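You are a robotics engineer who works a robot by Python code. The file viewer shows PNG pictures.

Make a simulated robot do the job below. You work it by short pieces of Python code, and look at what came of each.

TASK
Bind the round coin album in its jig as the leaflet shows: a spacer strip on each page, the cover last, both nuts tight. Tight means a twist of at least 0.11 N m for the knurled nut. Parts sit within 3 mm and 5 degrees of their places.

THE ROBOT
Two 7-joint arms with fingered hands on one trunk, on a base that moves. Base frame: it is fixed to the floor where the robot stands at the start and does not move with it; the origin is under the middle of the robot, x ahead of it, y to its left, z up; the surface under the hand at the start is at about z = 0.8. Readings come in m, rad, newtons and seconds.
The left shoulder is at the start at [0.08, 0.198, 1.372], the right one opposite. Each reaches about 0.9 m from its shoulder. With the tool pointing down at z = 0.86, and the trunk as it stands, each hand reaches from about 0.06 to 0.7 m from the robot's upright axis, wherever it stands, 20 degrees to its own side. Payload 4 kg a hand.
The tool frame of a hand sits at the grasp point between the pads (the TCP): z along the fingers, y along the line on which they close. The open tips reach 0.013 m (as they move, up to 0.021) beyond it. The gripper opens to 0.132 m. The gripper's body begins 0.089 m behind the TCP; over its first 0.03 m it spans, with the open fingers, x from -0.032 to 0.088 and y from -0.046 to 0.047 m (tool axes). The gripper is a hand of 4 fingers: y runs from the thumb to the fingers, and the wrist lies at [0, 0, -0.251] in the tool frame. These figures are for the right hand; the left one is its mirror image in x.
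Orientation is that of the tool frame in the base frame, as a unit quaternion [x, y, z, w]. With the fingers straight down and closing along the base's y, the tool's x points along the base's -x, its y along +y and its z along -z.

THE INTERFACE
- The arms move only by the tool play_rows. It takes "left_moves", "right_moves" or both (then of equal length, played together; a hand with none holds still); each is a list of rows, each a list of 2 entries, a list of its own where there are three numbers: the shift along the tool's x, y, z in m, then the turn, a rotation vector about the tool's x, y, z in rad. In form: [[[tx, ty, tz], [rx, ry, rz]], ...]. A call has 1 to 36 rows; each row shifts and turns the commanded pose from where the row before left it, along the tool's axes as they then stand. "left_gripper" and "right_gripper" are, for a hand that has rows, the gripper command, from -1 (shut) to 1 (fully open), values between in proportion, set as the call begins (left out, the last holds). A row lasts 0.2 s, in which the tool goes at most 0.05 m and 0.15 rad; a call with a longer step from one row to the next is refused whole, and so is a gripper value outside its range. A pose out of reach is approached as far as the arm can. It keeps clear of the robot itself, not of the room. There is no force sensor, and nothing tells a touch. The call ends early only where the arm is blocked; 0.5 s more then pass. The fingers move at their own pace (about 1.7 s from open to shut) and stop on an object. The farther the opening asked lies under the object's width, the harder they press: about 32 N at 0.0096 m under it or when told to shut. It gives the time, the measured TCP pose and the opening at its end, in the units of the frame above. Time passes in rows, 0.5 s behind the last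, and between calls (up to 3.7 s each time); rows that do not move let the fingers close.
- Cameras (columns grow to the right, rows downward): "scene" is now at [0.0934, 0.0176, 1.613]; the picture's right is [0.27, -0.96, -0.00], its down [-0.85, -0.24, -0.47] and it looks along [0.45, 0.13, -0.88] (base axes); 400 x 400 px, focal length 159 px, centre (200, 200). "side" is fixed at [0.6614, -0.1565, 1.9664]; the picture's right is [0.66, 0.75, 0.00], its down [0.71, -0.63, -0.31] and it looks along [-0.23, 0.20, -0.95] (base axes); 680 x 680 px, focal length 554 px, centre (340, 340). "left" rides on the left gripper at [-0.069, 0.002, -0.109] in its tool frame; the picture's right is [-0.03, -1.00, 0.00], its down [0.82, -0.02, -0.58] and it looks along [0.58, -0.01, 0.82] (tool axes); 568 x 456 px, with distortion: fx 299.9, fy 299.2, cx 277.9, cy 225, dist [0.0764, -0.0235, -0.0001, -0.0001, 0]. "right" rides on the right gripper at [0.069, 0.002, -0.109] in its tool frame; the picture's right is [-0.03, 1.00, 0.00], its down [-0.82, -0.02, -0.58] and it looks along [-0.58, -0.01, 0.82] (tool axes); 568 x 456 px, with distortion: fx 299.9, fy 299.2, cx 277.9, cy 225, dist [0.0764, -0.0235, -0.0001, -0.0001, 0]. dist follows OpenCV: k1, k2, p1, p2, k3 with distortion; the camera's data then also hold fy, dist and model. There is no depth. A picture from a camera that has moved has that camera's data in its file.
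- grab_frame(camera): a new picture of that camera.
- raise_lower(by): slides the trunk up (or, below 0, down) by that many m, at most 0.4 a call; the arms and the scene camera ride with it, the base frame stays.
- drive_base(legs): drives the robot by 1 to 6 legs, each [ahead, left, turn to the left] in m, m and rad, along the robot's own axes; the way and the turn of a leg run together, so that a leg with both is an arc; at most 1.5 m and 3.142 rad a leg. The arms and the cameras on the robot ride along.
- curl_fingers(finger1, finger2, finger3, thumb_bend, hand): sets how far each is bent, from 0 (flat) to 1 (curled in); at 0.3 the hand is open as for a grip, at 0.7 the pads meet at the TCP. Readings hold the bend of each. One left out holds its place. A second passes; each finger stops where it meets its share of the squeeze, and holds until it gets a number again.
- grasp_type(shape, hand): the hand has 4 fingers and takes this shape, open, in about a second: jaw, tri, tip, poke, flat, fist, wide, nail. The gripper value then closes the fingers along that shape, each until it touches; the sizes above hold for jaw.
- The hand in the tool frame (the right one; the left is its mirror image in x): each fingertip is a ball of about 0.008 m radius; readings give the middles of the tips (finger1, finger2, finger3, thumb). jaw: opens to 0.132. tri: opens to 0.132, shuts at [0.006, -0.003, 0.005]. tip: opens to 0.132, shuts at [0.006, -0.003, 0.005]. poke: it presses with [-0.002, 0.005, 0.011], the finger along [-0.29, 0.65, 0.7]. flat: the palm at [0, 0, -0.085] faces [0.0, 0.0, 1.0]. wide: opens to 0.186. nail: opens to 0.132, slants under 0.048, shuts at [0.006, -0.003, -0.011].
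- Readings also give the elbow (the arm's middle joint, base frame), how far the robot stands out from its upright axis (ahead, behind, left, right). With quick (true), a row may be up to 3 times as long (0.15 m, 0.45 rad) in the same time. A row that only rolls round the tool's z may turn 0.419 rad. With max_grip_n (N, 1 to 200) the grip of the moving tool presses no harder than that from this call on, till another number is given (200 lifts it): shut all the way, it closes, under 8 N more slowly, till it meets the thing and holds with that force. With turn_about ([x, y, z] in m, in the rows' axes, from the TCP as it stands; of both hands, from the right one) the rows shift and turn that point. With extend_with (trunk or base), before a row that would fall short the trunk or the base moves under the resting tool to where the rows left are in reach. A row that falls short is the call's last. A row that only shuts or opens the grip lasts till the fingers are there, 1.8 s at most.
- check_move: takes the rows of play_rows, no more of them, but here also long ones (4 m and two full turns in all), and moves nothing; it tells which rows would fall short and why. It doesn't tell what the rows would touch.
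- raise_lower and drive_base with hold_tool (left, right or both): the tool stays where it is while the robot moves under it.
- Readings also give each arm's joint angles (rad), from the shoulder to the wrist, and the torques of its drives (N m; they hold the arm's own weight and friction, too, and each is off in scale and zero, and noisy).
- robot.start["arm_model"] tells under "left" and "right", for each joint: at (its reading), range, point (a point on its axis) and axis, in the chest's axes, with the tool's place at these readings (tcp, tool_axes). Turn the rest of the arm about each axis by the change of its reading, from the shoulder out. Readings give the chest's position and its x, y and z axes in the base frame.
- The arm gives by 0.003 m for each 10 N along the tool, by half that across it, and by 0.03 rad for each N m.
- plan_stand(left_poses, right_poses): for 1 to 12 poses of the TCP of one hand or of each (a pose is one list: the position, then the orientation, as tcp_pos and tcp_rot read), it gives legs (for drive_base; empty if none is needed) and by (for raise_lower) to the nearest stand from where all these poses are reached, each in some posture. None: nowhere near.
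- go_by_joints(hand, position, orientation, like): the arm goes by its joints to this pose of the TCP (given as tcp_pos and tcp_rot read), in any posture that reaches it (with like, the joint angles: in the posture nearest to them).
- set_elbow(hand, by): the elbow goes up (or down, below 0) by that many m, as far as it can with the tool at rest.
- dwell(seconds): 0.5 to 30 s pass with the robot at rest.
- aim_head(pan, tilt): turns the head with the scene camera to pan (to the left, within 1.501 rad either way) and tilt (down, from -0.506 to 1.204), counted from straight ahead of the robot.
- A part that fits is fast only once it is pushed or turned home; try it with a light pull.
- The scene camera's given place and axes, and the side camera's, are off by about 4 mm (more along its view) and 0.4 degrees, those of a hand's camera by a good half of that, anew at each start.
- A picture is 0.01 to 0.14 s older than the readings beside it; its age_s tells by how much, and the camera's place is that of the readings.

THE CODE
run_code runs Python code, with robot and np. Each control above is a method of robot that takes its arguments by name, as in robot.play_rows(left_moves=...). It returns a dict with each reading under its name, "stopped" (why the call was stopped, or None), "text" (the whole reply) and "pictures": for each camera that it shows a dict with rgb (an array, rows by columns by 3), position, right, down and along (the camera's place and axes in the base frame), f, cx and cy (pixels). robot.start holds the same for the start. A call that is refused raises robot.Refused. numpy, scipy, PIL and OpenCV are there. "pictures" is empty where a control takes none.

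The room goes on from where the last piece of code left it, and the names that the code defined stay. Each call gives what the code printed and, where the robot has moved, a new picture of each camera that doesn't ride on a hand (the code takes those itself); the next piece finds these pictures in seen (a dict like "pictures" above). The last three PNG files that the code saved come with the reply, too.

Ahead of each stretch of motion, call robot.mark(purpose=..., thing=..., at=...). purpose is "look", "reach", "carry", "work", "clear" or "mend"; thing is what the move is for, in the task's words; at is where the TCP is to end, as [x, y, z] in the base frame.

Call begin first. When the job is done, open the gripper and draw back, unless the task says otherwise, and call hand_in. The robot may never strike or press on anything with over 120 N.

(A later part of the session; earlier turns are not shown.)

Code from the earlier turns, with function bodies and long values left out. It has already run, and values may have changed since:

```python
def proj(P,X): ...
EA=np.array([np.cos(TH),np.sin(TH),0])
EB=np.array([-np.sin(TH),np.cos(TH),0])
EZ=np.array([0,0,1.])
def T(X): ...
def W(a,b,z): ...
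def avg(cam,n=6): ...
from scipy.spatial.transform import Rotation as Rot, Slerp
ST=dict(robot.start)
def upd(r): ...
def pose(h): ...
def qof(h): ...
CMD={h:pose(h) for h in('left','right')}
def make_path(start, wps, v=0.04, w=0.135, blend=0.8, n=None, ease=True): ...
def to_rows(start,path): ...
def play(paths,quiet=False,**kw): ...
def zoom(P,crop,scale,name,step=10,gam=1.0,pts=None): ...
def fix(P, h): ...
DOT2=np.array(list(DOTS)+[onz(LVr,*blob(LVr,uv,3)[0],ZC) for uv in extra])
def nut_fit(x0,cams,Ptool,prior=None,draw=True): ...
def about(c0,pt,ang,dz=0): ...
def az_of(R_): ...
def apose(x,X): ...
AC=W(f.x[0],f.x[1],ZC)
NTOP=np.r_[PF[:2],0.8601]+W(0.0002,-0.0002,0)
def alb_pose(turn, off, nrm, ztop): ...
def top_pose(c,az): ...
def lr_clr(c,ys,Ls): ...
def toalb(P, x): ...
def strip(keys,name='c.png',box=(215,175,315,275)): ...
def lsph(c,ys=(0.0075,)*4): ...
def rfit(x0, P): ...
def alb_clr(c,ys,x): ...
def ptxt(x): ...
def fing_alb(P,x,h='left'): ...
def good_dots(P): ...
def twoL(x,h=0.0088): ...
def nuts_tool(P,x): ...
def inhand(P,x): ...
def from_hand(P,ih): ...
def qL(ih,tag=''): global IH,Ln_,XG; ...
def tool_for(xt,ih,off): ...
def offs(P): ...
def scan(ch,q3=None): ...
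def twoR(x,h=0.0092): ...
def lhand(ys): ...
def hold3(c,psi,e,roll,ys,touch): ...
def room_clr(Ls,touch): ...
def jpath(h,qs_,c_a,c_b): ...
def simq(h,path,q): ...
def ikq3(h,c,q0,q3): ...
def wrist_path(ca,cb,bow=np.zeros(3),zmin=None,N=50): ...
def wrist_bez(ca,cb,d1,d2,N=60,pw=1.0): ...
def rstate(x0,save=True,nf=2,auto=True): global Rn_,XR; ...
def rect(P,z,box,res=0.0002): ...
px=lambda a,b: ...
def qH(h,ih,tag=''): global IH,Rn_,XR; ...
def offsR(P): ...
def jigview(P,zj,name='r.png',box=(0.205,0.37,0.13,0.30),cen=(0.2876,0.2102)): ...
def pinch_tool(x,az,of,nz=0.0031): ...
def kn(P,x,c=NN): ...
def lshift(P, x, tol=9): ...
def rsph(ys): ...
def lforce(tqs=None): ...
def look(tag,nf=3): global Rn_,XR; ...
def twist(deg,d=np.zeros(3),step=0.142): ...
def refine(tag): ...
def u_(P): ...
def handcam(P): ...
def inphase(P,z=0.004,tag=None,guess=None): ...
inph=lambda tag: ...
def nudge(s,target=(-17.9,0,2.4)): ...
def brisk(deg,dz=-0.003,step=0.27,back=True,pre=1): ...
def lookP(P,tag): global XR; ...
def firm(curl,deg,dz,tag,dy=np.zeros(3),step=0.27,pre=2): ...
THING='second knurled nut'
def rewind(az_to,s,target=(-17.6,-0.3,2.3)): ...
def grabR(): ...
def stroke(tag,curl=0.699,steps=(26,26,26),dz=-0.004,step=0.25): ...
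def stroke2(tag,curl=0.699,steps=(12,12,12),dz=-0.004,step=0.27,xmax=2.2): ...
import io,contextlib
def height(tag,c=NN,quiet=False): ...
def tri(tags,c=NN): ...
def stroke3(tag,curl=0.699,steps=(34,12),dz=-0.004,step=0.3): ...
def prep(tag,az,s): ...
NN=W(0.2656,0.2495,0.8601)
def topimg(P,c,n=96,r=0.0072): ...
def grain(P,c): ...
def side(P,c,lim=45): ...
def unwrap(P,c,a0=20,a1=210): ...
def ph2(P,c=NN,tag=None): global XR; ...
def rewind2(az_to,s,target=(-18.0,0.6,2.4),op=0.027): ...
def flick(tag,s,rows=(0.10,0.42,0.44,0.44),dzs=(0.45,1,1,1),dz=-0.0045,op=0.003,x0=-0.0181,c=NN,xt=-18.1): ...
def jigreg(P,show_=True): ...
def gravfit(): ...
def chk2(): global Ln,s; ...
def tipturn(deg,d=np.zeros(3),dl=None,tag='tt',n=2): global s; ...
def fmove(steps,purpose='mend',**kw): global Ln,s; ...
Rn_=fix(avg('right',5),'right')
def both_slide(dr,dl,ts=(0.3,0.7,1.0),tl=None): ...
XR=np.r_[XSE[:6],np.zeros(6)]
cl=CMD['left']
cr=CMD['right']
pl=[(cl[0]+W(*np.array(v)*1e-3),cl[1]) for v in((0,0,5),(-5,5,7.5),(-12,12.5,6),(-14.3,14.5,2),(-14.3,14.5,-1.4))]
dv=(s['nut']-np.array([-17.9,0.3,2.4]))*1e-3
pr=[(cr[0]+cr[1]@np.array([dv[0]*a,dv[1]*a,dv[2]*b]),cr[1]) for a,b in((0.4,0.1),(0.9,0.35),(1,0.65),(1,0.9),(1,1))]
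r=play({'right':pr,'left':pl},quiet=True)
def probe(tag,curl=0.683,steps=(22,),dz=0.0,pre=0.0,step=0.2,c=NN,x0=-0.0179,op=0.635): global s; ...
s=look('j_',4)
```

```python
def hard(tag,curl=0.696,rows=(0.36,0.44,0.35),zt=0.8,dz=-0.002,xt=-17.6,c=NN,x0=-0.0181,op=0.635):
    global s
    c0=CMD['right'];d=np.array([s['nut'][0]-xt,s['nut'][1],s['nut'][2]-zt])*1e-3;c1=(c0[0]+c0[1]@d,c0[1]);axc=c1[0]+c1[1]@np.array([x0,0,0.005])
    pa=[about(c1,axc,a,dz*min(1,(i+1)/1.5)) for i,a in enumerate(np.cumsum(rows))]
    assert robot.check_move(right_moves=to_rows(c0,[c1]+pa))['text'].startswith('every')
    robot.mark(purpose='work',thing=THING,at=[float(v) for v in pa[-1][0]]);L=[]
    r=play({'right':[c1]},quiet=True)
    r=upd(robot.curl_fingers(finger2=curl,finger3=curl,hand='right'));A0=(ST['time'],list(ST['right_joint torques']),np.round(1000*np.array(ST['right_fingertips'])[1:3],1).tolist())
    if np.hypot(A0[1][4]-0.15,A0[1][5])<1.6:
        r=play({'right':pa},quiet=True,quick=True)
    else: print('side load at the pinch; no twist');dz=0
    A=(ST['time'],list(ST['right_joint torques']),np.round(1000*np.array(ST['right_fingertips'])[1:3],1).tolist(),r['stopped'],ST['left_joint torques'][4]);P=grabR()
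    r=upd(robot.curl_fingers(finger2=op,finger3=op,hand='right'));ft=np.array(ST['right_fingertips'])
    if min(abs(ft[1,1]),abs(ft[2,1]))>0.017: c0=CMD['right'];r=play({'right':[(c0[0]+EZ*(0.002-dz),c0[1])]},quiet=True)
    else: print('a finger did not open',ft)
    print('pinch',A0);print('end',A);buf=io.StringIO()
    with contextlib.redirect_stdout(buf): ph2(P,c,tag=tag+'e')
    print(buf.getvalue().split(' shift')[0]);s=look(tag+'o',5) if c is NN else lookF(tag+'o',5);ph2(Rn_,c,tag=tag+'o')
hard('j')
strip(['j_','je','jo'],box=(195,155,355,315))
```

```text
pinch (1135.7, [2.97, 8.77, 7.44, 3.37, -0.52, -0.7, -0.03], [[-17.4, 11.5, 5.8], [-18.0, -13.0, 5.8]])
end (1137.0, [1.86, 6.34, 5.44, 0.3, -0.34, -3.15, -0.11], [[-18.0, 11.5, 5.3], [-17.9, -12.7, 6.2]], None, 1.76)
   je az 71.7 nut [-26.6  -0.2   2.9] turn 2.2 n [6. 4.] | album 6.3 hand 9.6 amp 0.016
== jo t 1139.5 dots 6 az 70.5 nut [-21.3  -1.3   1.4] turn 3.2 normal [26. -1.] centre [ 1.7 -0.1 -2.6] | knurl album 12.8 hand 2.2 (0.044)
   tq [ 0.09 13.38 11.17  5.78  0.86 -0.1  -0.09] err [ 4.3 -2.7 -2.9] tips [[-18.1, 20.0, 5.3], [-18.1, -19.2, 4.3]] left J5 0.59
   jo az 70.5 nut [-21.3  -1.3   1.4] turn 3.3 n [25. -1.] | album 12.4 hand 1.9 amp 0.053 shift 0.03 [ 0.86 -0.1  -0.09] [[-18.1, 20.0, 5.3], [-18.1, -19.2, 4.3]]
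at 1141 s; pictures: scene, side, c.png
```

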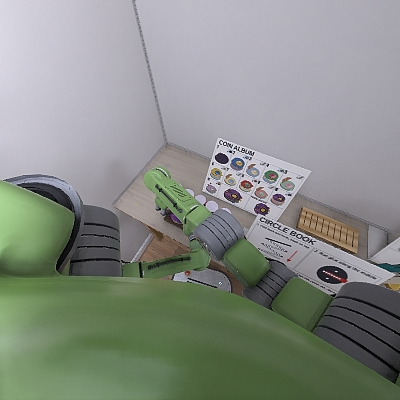

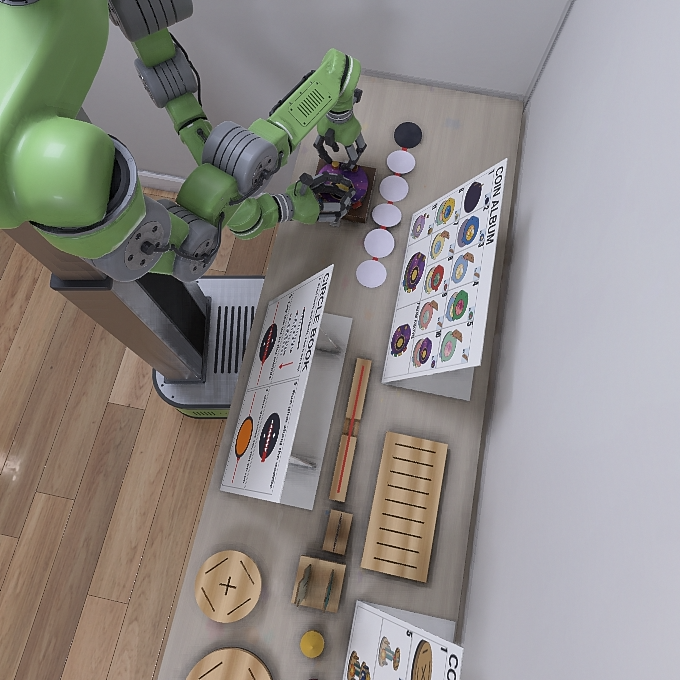

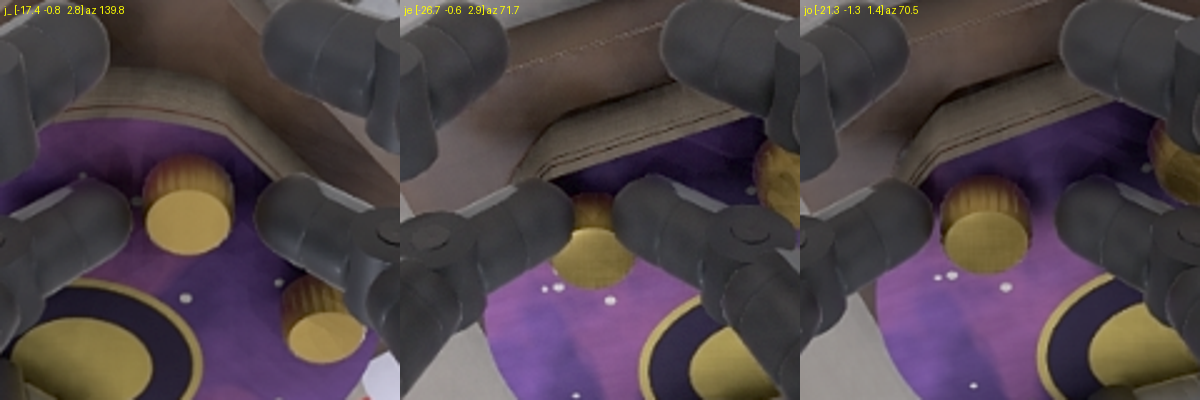

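```python
Rn_=fix(avg('right',5),'right');x,n=rfit(XR,Rn_);ptxt(x);fing_alb(Rn_,x,'right');lforce()
zoom(Rn_,(150,120,430,340),5,'r.png',gam=0.75,pts=proj(Rn_,apose(x,DOT2)))
Ln_=fix(avg('left',3),'left');zoom(Ln_,(0,110,340,370),4,'l.png',gam=0.8)
```

```text
centre [0.2894 0.2107 0.8467] normal [15.  4.] turn 3.9
tips in album frame (a,b,z,r) [[12.2, 68.6, 9.7, 69.7], [-0.3, 34.7, 8.0, 34.8], [-37.1, 48.3, 8.0, 60.9], [-25.0, 82.6, 8.0, 86.3]] z [0.856  0.8546 0.8551 0.8549]
left presses [-1.3 -0.9 -6.3] dtq [ 0.06 -0.72 -2.39 -1.71  1.58  0.38  0.08] tips [[-18.4, 11.5, 5.1], [18.1, 11.9, 4.9], [17.6, -12.0, 5.7], [-19.7, -11.5, 5.6]]
at 1146 s; pictures: r.png, l.png
```

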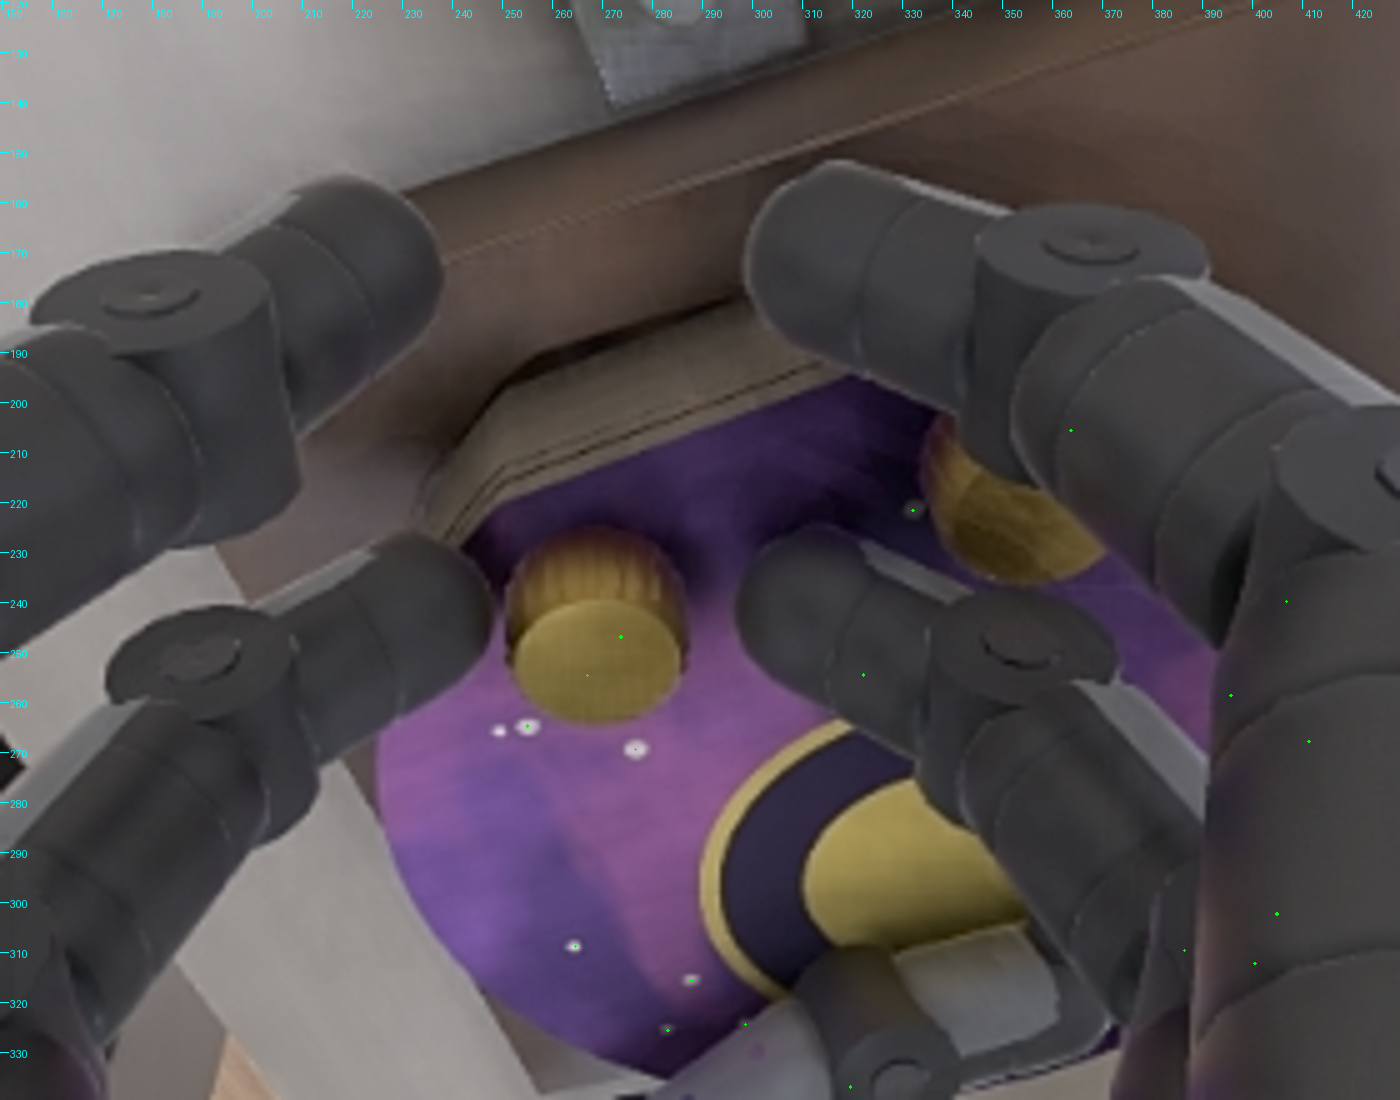

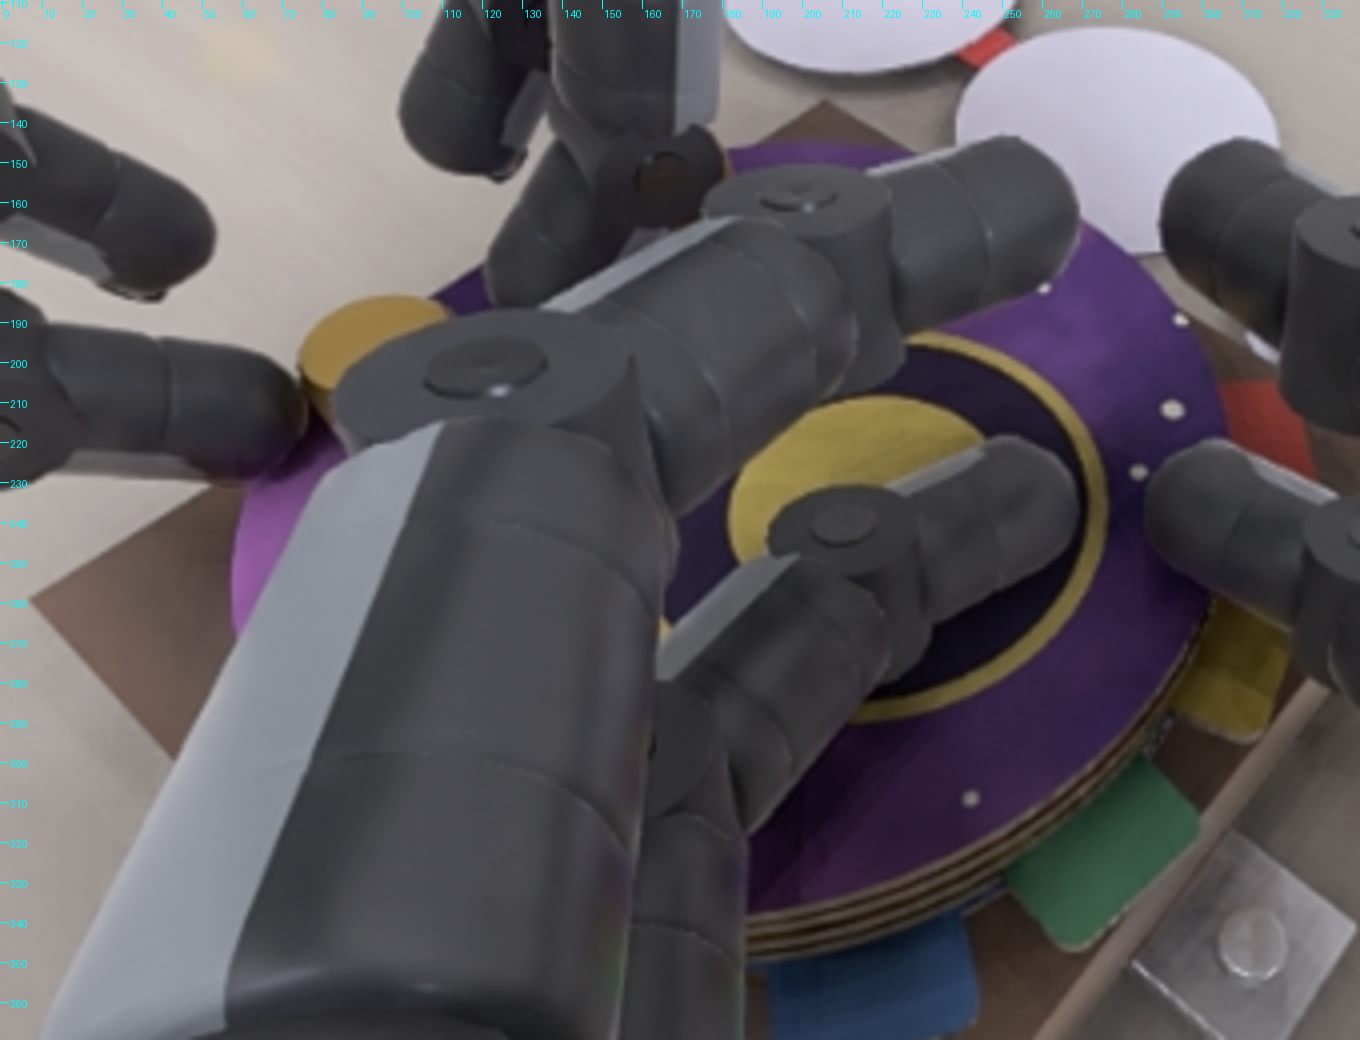

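```python
def lookF(tag,nf=3):
    global XR,Rn_
    Rn_=fix(avg('right',nf),'right');P=Rn_;x,n=rfit(XR,P);XR=x
    nut=1000*(apose(XR,NTOP)-P['toolp'])@P['toolR'];Ra=Rot.from_rotvec(XR[:3]).as_matrix();turn=np.degrees(np.arctan2((Ra@EA)@EB,(Ra@EA)@EA));nr=1000*T(Ra@EZ)[:2]
    Pg=toalb(P,XR);az=az_of(Pg['toolR']);tqs=np.array(ST['right_joint torques'])
    with contextlib.redirect_stdout(io.StringIO()): y=nut_fit(np.r_[NTOP,0,0],[Pg],Pg,draw=False)
    u=y[:3]-Pg['position'];u/=np.linalg.norm(u);d=y[:3]-NTOP;d-=u*(d@u);nut2=1000*(NTOP+d-Pg['toolp'])@Pg['toolR']
    print('==',tag,'t',ST['time'],'dots',n,'az %.1f'%az,'far nut',np.round(nut,1),np.round(nut2,1),'turn %.1f'%turn,'normal',np.round(nr),'centre',np.round(1000*T(apose(XR,AC)-AC),1))
    print('   tq',tqs,'err',np.round(1000*T(pose('right')[0]-CMD['right'][0]),1),'tips',np.round(1000*np.array(ST['right_fingertips'])[1:3],1).tolist(),'left J5',ST['left_joint torques'][4])
    return dict(tag=tag,nut=nut,nut2=nut2,turn=turn,nr=nr,az=az,n=n,tq=tqs)
XSE=np.r_[alb_pose(3.3,(0.3,-0.8),(1,4),0.8601)[:6],np.zeros(6)]
Ls=lsph(pose('left'),(0.012,)*4)
def far_pose(az,nz=0.0024,x=XSE):
    Rt=top_pose(np.zeros(3),az)[1];return apose(x,NTOP)-Rt@np.array([-0.0175,0,nz]),Rt
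for az in(120,112,100,80,60,45,35,28): c=far_pose(az);print(az,lr_clr(c,(0.021,)*4,Ls),lr_clr(c,(0.021,0.012,0.012,0.021),Ls),alb_clr(c,(0.021,)*4,XSE))
cr=CMD['right'];off=W(0.0015,-0.0018,-0.0015)
hv=far_pose(113,0.0024+0.016);hv=(hv[0]-off,hv[1])
pr=make_path(cr,[(cr[0]+EZ*0.018,cr[1],0.009),(hv[0],hv[1],0.014)],w=0.14,blend=0.5);print(len(pr),[lr_clr(c,(0.021,)*4,Ls)[0] for c in pr],[float(alb_clr(c,(0.021,)*4,XSE)) for c in pr])
lo=(hv[0]-EZ*0.016,hv[1]);axc=lo[0]+lo[1]@np.array([-0.018,0,0.005])
print(robot.check_move(right_moves=to_rows(cr,pr+[lo]+[about(lo,axc,np.radians(a)) for a in(20,40,60,80)]))['text'][:100],qof('right'))
```

```text
120 (0.026, 62, 10) (0.027, 63, 10) 0.3
112 (0.032, 62, 10) (0.032, 63, 10) 0.3
100 (0.041, 61, 10) (0.041, 62, 10) 0.4
80 (0.053, 34, 0) (0.052, 34, 0) 0.4
60 (0.041, 35, 0) (0.04, 36, 0) 0.4
45 (0.03, 36, 0) (0.031, 37, 0) 0.4
35 (0.024, 36, 0) (0.025, 37, 0) 0.3
28 (0.019, 36, 0) (0.021, 38, 0) 0.3
9 [0.039, 0.04, 0.041, 0.046, 0.05, 0.047, 0.042, 0.037, 0.036] [3.5, 6.0, 10.6, 8.7, 7.6, 7.2, 7.1, 9.1, 10.3]
every row is in reach
right fingertips at the last pose, as now bent (base frame): [[0.129, 0.41, 0. [-1.     0.421  0.972  0.021  0.492 -1.682  2.002]
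at 1150 s; pictures: scene, side
```

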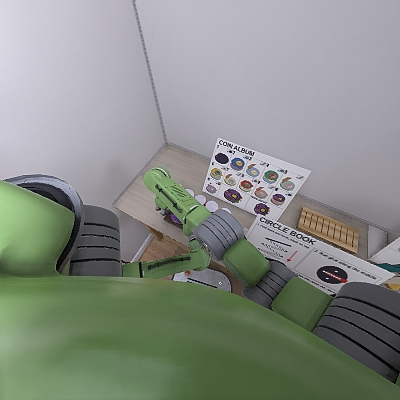

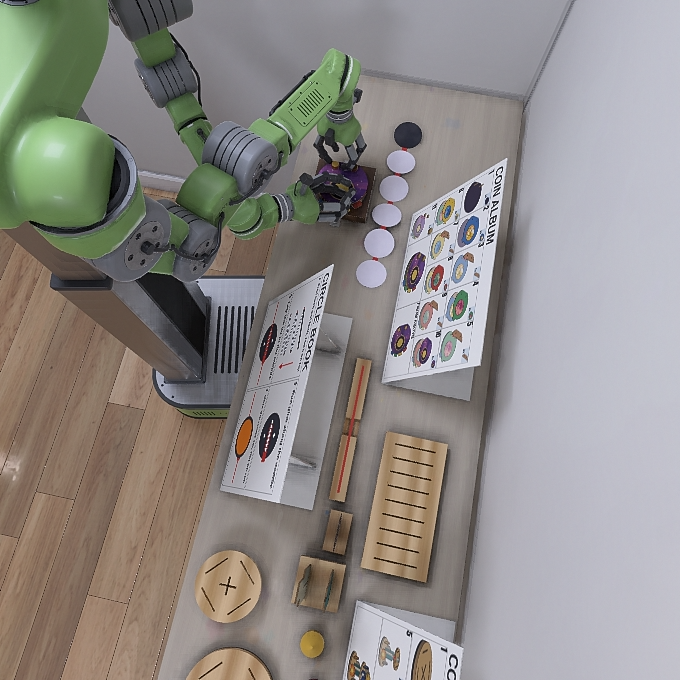

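```python
THING='first knurled nut'
robot.mark(purpose='reach',thing=THING,at=[float(v) for v in lo[0]])
r=play({'right':pr},quiet=True);assert not r['stopped']
XR=XSE.copy();s=lookF('k_h',6);ph2(Rn_,NTOP,tag='k_h');ph2(Rn_,NN,tag='k_hN')
a=height('k_h',NN);b=height('k_h',NTOP);print('near %.2f (%.2f) far %.2f (%.2f)'%(1000*a[1],a[2],1000*b[1],b[2]))
zoom(Rn_,(140,140,400,340),5,'r.png',gam=0.75)
```

```text
== k_h t 1152.8 dots 9 az 109.4 far nut [-15.8  -0.1  18.8] [-16.3   0.2  18.5] turn 2.7 normal [-2.  4.] centre [-0.7  1.2 -1.6]
   tq [ 0.48 16.15 12.41  6.51  0.01 -0.16  0.03] err [ 2.3 -2.8 -2.4] tips [[-17.7, 20.0, 6.2], [-18.2, -20.2, 5.1]] left J5 0.95
  k_h az 109.4 nut [-15.8  -0.1  18.8] turn 2.7 n [-2.  4.] | album 7.7 hand 3.3 amp 0.019 shift 0.64 [ 0.01 -0.16  0.03] [[-17.7, 20.0, 6.2], [-18.2, -20.2, 5.1]]
 k_hN az 109.4 nut [ -1.6 -41.4  18.3] turn 2.7 n [-2.  4.] | album 6.3 hand 1.9 amp 0.007 shift 0.00 [ 0.01 -0.16  0.03] [[-17.7, 20.0, 6.2], [-18.2, -20.2, 5.1]]
near 860.10 (0.00) far 861.07 (0.33)
at 1154 s; pictures: scene, side, r.png
```

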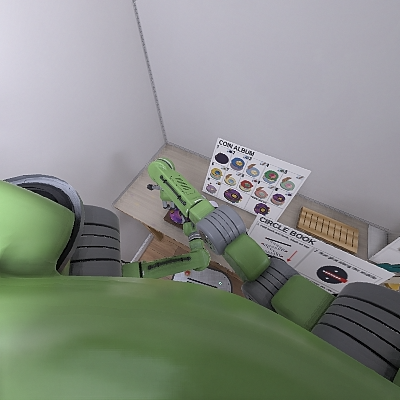

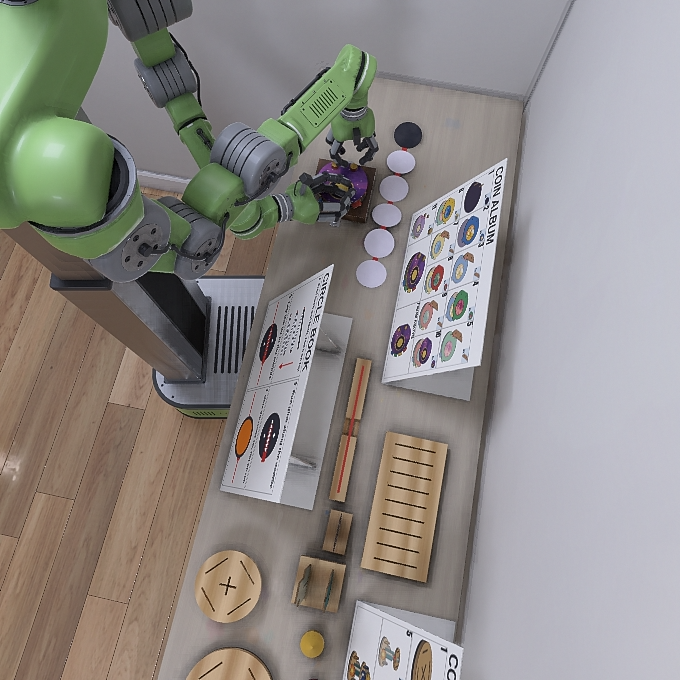

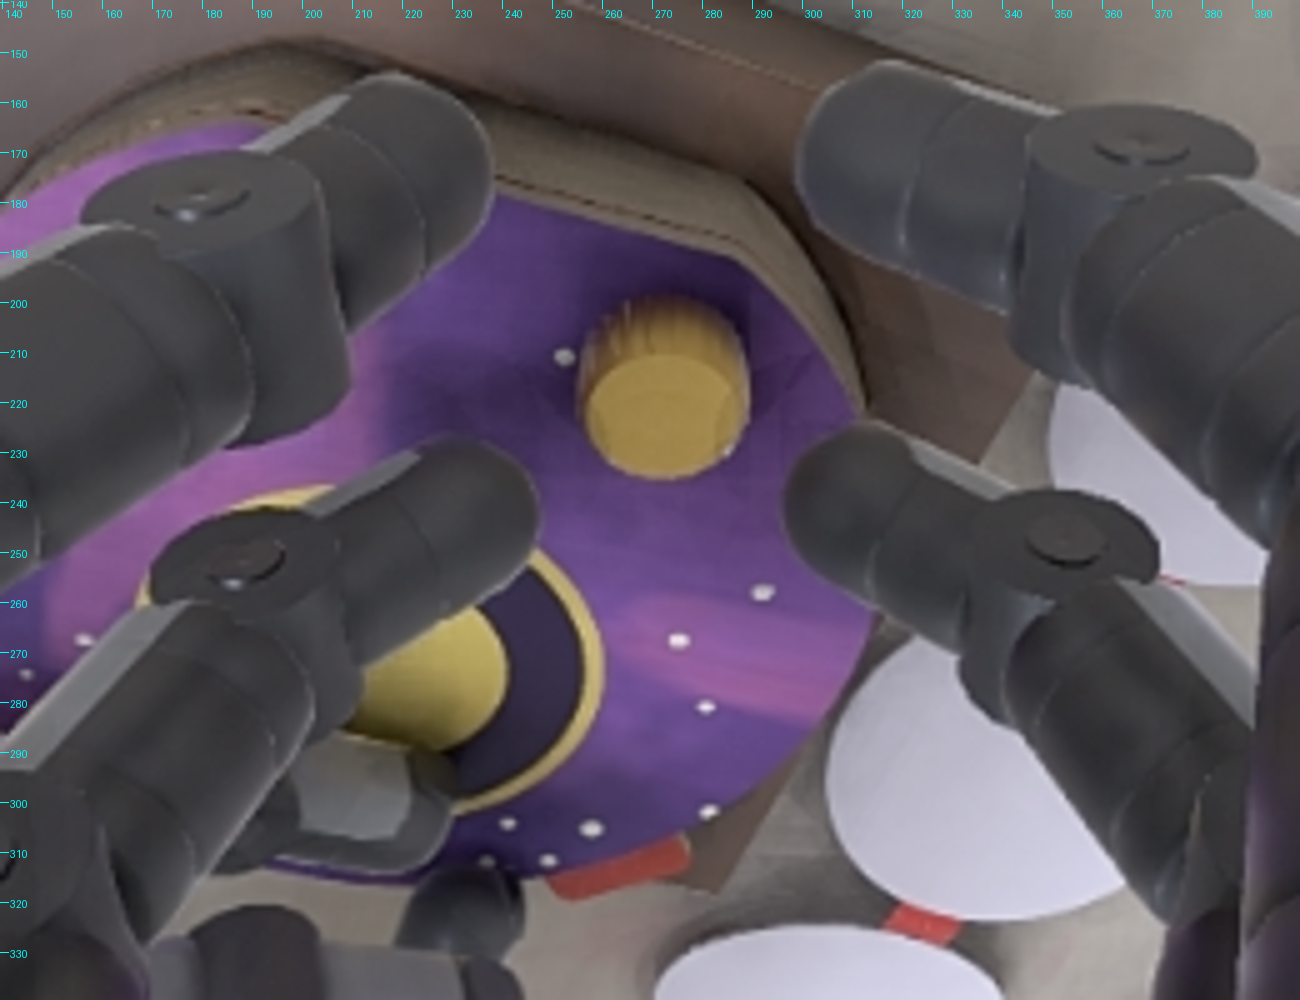

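```python
cr=CMD['right'];dv=(s['nut2']-np.array([-17.6,-0.6,2.3]))*1e-3
pr=[(cr[0]+cr[1]@np.array([dv[0]*a,dv[1]*a,dv[2]*b]),cr[1]) for a,b in((0.5,0.2),(1,0.55),(1,0.87),(1,1))]
r=play({'right':pr},quiet=True);assert not r['stopped']
s=lookF('k_',5);ph2(Rn_,NTOP,tag='k_')
```

```text
== k_ t 1158.8 dots 9 az 109.8 far nut [-17.8  -0.5   2.4] [-18.2  -0.3   2.1] turn 2.4 normal [3. 5.] centre [ 0.   0.5 -1.8]
   tq [ 1.21 15.94 11.71  6.77  0.   -0.06 -0.05] err [ 2.3 -3.2 -1.8] tips [[-17.7, 20.0, 6.2], [-17.8, -18.7, 5.0]] left J5 0.68
   k_ az 109.8 nut [-17.8  -0.5   2.4] turn 2.4 n [3. 5.] | album 6.8 hand 1.9 amp 0.049 shift 0.54 [ 0.   -0.06 -0.05] [[-17.7, 20.0, 6.2], [-17.8, -18.7, 5.0]]
at 1160 s; pictures: scene, side
```

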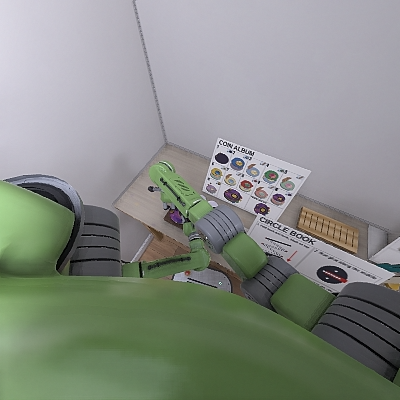

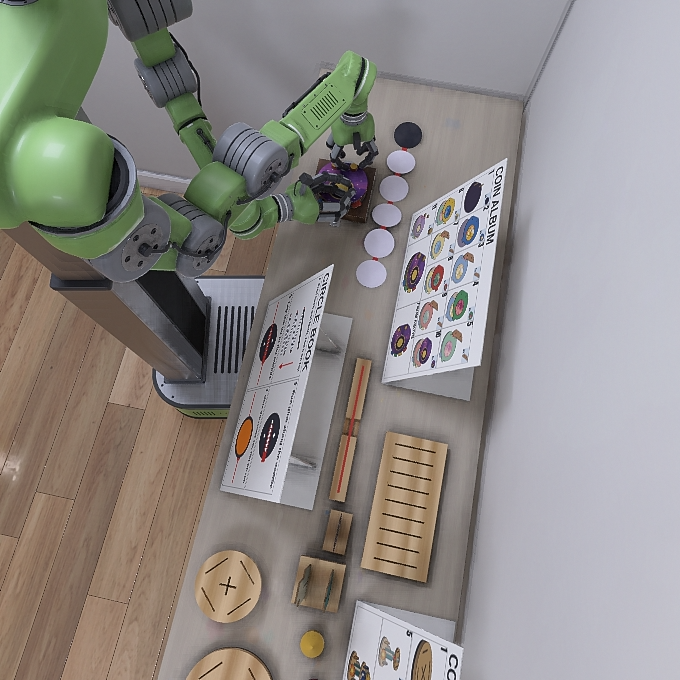

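```python
cr=CMD['right'];r=play({'right':[(cr[0]+cr[1]@np.array([-0.0007,-0.0003,0]),cr[1])]},quiet=True)
probe('k',steps=(22,22),c=NTOP)
```

```text
kp az 109.9 nut [-17.3  -0.1   3.4] turn 2.3 n [ 7. 11.] | album 14.9 hand 10.0 amp 0.059 1165.7 [1.15, 13.98, 10.79, 6.05, 0.24, 0.18, -0.08] [[-18.1, 14.8, 5.8], [-17.7, -14.0, 6.8]]
   k0 az 88.3 nut [-17.8   0.1   4.4] turn 2.1 n [3. 7.] | album 11.9 hand 13.6 amp 0.044 1167.1 [1.2, 13.41, 9.73, 5.1, 0.13, -0.05, -0.05] [[-18.1, 14.8, 5.8], [-17.7, -14.0, 6.8]]
   k1 az 65.8 nut [-16.8   0.5   3.6] turn 2.4 n [ 3. -1.] | album 5.5 hand 14.7 amp 0.035 1168.3 [0.7, 13.4, 10.0, 5.22, 0.17, -0.08, -0.04] [[-18.1, 14.8, 5.8], [-17.7, -14.0, 6.8]]
== ko t 1169.7 dots 9 az 65.7 far nut [-16.8   0.    2.1] [-17.    0.3   2. ] turn 2.5 normal [3. 1.] centre [ 1.1  0.  -1.3]
   tq [ 0.94 15.63 11.65  6.21 -0.06 -0.02  0.02] err [ 1.7 -3.7 -2.2] tips [[-17.6, 20.4, 5.7], [-17.5, -20.1, 5.3]] left J5 0.76
   ko az 65.7 nut [-16.8   0.    2.1] turn 2.5 n [3. 1.] | album 3.7 hand 13.1 amp 0.035 shift 0.28 [-0.06 -0.02  0.02] [[-17.6, 20.4, 5.7], [-17.5, -20.1, 5.3]]
at 1171 s; pictures: scene, side
```

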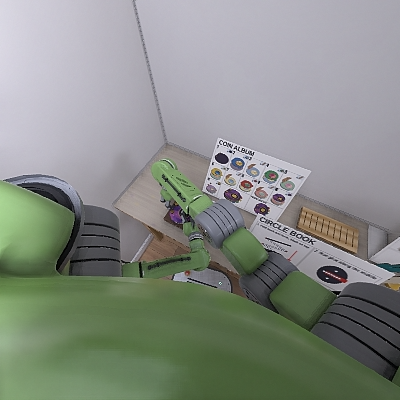

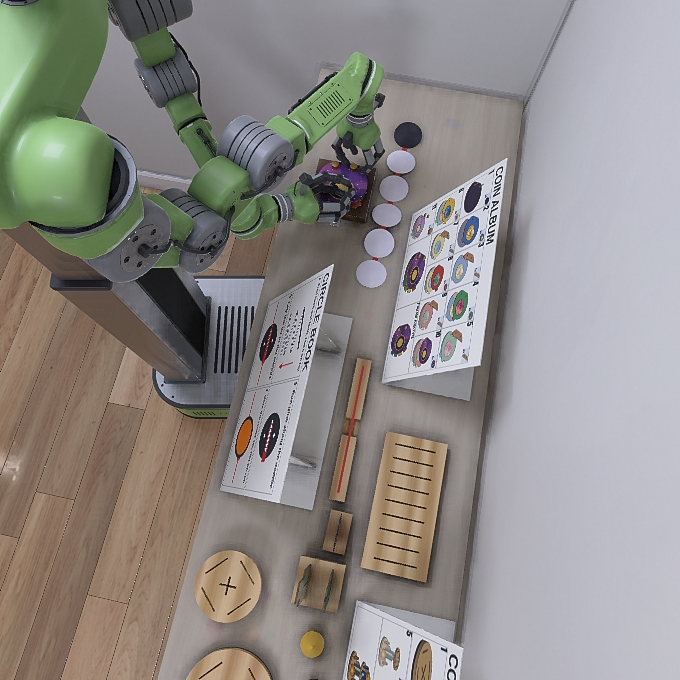

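```python
rewind(110,s,(-17.0,0.8,2.4));s=lookF('l_',5);ph2(Rn_,NTOP,tag='l_');print(qof('right'),robot.start['arm_model']['right']['joints'][6] if 'joints' in robot.start['arm_model']['right'] else '')
```

```text
== l_ t 1173.3 dots 10 az 110.0 far nut [-17.   -0.1   2.7] [-17.2   0.3   2.5] turn 2.4 normal [-1.  7.] centre [-1.1 -0.4 -2. ]
   tq [ 1.26 15.6  11.78  6.49 -0.03 -0.13  0.  ] err [ 2.6 -2.1 -3.6] tips [[-18.8, 19.1, 5.7], [-18.2, -19.9, 4.7]] left J5 0.96
   l_ az 110.0 nut [-17.   -0.1   2.7] turn 2.4 n [-1.  8.] | album 2.4 hand 12.3 amp 0.050 shift 0.46 [-0.03 -0.13  0.  ] [[-18.8, 19.1, 5.7], [-18.2, -19.9, 4.7]]
[-0.944  0.483  0.843  0.113  0.52  -1.717  1.285]
at 1174 s; pictures: scene, side
```

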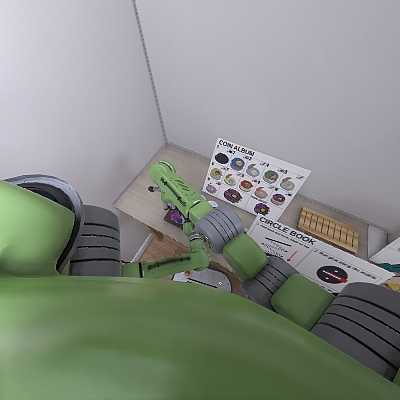

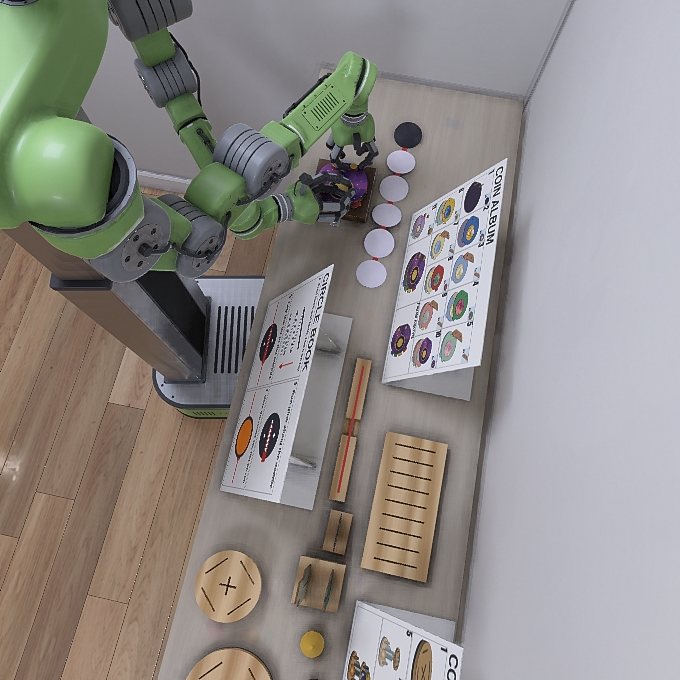

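```python
hard('l',curl=0.692,rows=(0.42,0.445,0.445,0.08),xt=-16.9,c=NTOP,dz=-0.0015)
strip(['l_','le','lo'],box=(195,155,355,315))
```

```text
side load at the pinch; no twist
pinch (1180.3, [4.31, 7.82, 5.71, 1.42, -1.18, -1.96, 0.01], [[-17.8, 11.9, 5.6], [-18.4, -10.8, 3.5]])
end (1180.3, [4.31, 7.82, 5.71, 1.42, -1.18, -1.96, 0.01], [[-17.8, 11.9, 5.6], [-18.4, -10.8, 3.5]], None, 0.58)
   le az 113.8 nut [-25.6   2.1   4.8] turn -1.2 n [24.  3.] | album 9.2 hand 0.4 amp 0.095
== lo t 1182.6 dots 10 az 115.6 far nut [-20.6   3.1   3.1] [-20.9   3.4   2.9] turn -3.1 normal [ 4. 10.] centre [-1.2  0.8 -3.1]
   tq [ 0.54 14.95 12.58  7.03  0.24  0.07  0.01] err [ 1.6 -3.5 -3.5] tips [[-18.2, 20.5, 5.7], [-18.4, -20.9, 4.9]] left J5 0.37
   lo az 115.6 nut [-20.6   3.1   3.1] turn -3.1 n [ 4. 10.] | album 10.4 hand 14.7 amp 0.045 shift 0.46 [0.24 0.07 0.01] [[-18.2, 20.5, 5.7], [-18.4, -20.9, 4.9]]
at 1184 s; pictures: scene, side, c.png
```

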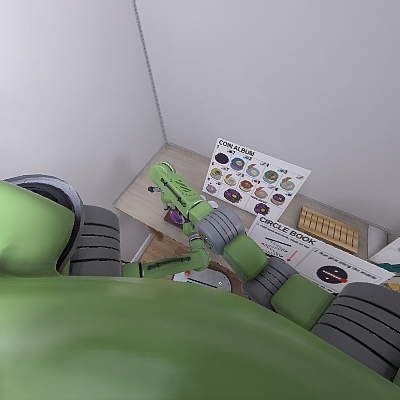

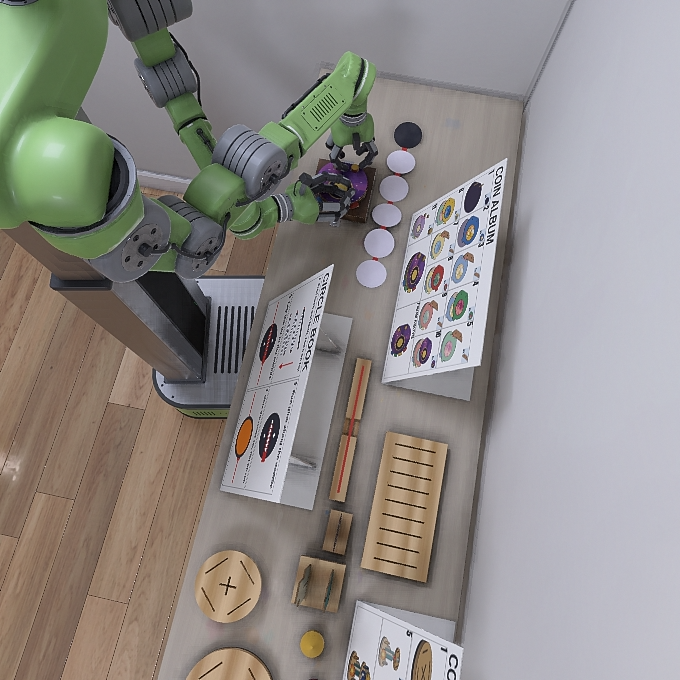

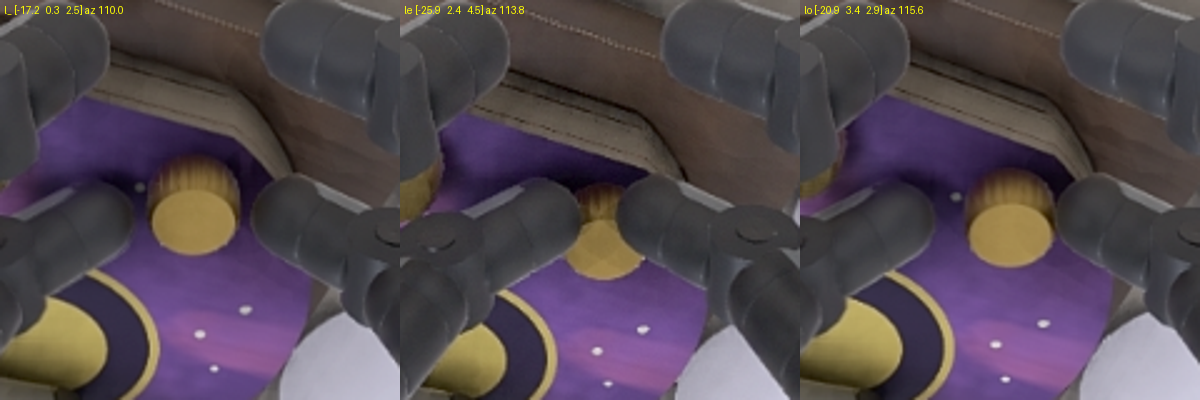

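```python
robot.mark(purpose='mend',thing=THING,at=[float(v) for v in CMD['right'][0]])
nudge(s,(-16.9,-0.4,2.4));s=lookF('m_',5);ph2(Rn_,NTOP,tag='m_');lforce()
```

```text
== m_ t 1184.6 dots 9 az 114.9 far nut [-15.6  -1.6   2. ] [-15.8  -1.2   1.8] turn -2.3 normal [-0.  5.] centre [-1.1 -0.  -2. ]
   tq [ 1.44 14.85 12.21  6.36 -0.02 -0.09 -0.07] err [ 3.4 -3.3 -2.4] tips [[-18.6, 20.3, 5.0], [-17.2, -18.8, 4.6]] left J5 0.7
   m_ az 114.9 nut [-15.6  -1.6   2. ] turn -2.3 n [-0.  5.] | album 10.2 hand 0.3 amp 0.030 shift 0.48 [-0.02 -0.09 -0.07] [[-18.6, 20.3, 5.0], [-17.2, -18.8, 4.6]]
left presses [-1.5 -1.1 -6.8] dtq [-0.29 -1.51 -2.53 -1.98  1.69  0.36  0.05] tips [[-18.4, 11.5, 5.1], [18.1, 11.9, 4.9], [17.6, -12.0, 5.7], [-19.7, -11.5, 5.6]]
at 1186 s; pictures: scene, side
```

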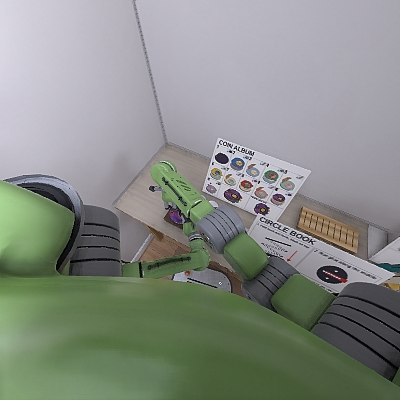

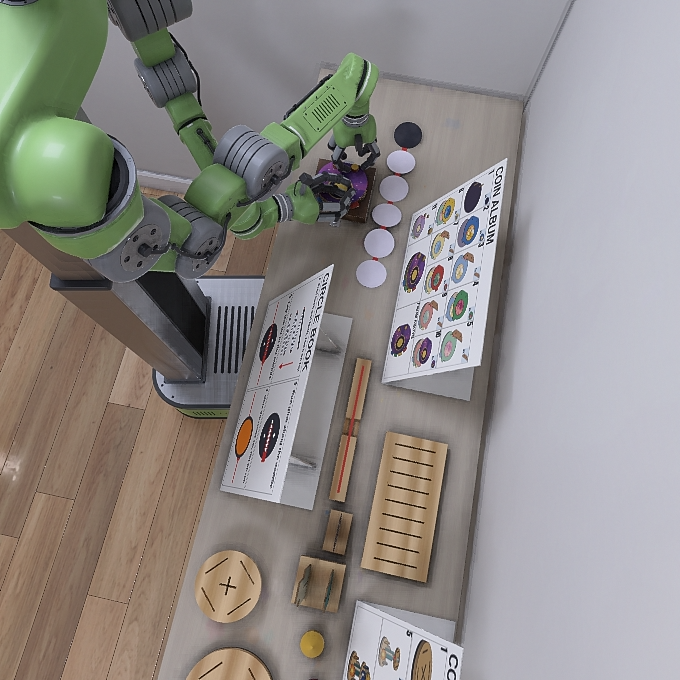

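```python
hard('m',curl=0.684,rows=(0.42,0.445,0.445,0.08),xt=-17.1,zt=2.2,c=NTOP,dz=-0.001)
strip(['m_','me','mo'],box=(195,155,355,315))
```

```text
pinch (1191.8, [0.52, 14.59, 11.65, 6.29, 0.46, 0.63, 0.02], [[-18.0, 14.5, 5.8], [-18.0, -14.1, 6.7]])
end (1193.2, [2.34, 16.35, 12.16, 7.67, -0.65, 1.29, -0.02], [[-18.0, 14.5, 5.8], [-17.8, -11.9, 6.6]], None, 0.34)
   me az 36.0 nut [-12.8   1.7   2.1] turn -3.4 n [24.  5.] | album 0.0 hand 9.1 amp 0.029
== mo t 1195.5 dots 9 az 35.1 far nut [-17.   -0.5   2.5] [-16.9  -0.4   2.5] turn -2.2 normal [ 4. -1.] centre [-0.3  0.6 -1.2]
   tq [ 1.32 15.5  12.7   6.99  0.    0.   -0.06] err [ 1.9 -5.2 -3.5] tips [[-17.8, 20.1, 5.1], [-17.7, -19.2, 4.8]] left J5 0.76
   mo az 35.1 nut [-17.   -0.5   2.5] turn -2.2 n [ 4. -1.] | album 1.0 hand 10.9 amp 0.025 shift 0.11 [ 0.    0.   -0.06] [[-17.8, 20.1, 5.1], [-17.7, -19.2, 4.8]]
at 1197 s; pictures: scene, side, c.png
```

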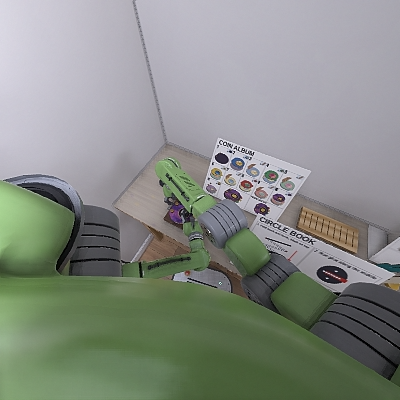

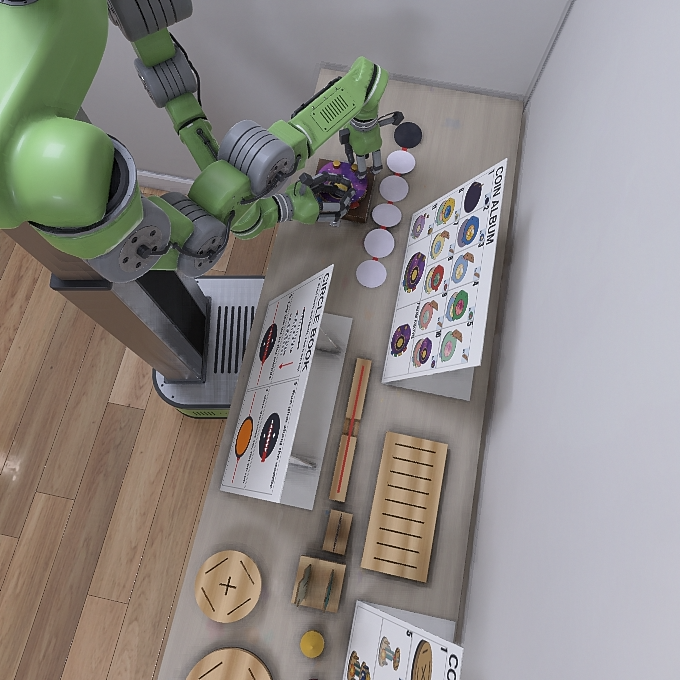

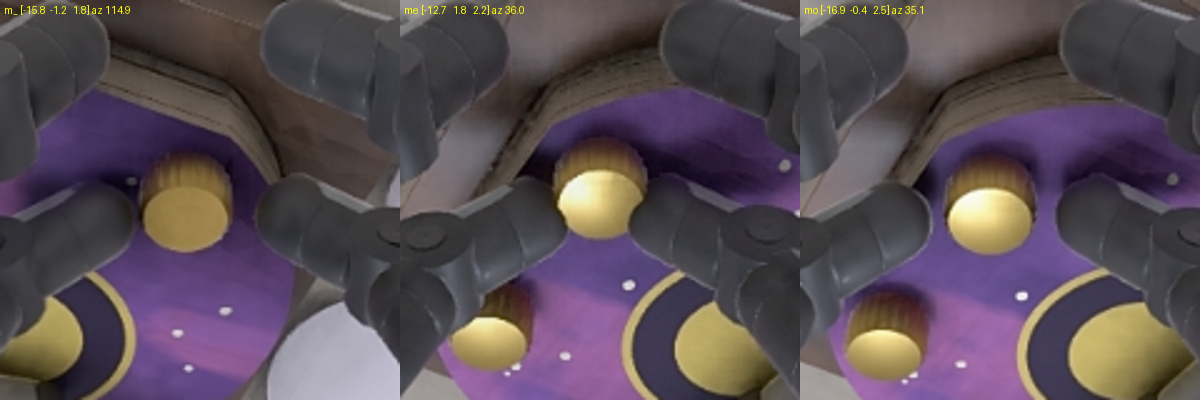

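```python
a=height('mo',NN);b=height('mo',NTOP);print('near %.2f (%.2f) far %.2f (%.2f)'%(1000*a[1],a[2],1000*b[1],b[2]));ph2(Rn_,NN,tag='moN')
rewind(112,s,(-17.1,0.6,2.5));s=lookF('n_',5);ph2(Rn_,NTOP,tag='n_')
```

```text
near 860.02 (0.43) far 859.94 (0.06)
  moN az 35.1 nut [-52.9 -25.3   1.7] turn -2.2 n [ 4. -1.] | album 1.3 hand 11.2 amp 0.055 shift 0.43 [ 0.    0.   -0.06] [[-17.8, 20.1, 5.1], [-17.7, -19.2, 4.8]]
== n_ t 1199.7 dots 9 az 111.0 far nut [-17.   -0.9   4.7] [-17.2  -0.5   4.6] turn -1.2 normal [ 4. 11.] centre [ 0.1 -0.1 -2.9]
   tq [ 1.21 16.51 12.19  6.63  0.11 -0.09  0.01] err [ 2.2 -2.3 -2.3] tips [[-17.8, 20.1, 5.1], [-17.7, -20.4, 5.3]] left J5 0.71
   n_ az 111.0 nut [-17.8  -1.    5.9] turn -1.2 n [ 1. 17.] | album 13.6 hand 7.7 amp 0.039 shift 0.61 [ 0.11 -0.09  0.01] [[-17.8, 20.1, 5.1], [-17.7, -20.4, 5.3]]
at 1201 s; pictures: scene, side
```

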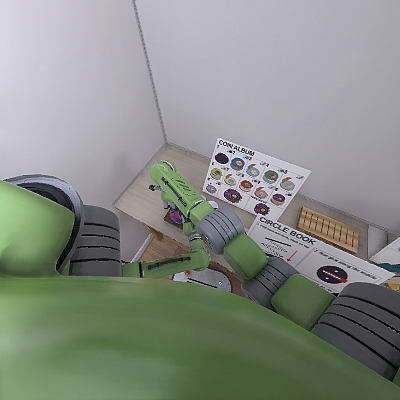

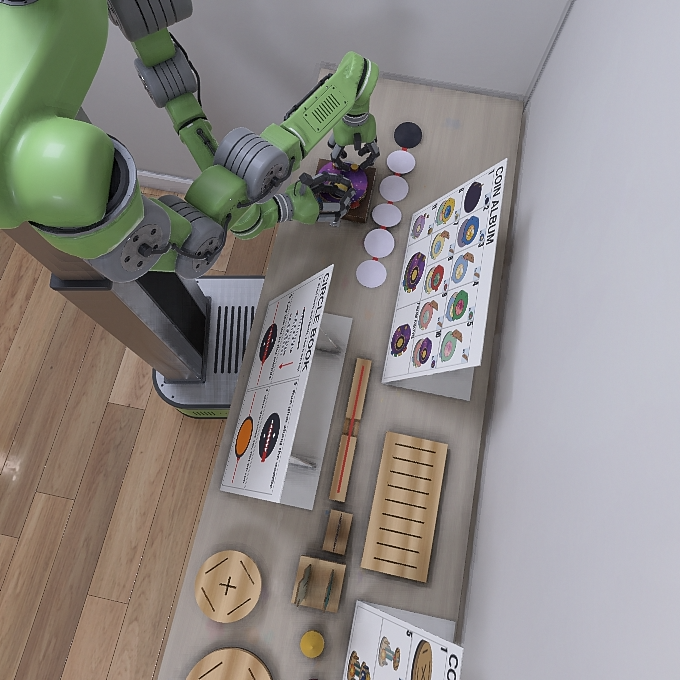

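```python
Rn_=fix(avg('right',6),'right');x,n=rfit(np.r_[alb_pose(-2,(0,0),(1,5),0.8583)[:6],np.zeros(6)],Rn_);ptxt(x);print(n,np.round(1000*(apose(x,NTOP)-Rn_['toolp'])@Rn_['toolR'],1))
zoom(Rn_,(140,150,380,350),6,'r.png',gam=0.75,pts=proj(Rn_,apose(x,DOT2)))
```

```text
centre [0.2877 0.2101 0.8458] normal [ 3. 11.] turn -0.7
9 [-16.7  -1.1   4.8]
at 1205 s; pictures: r.png
```

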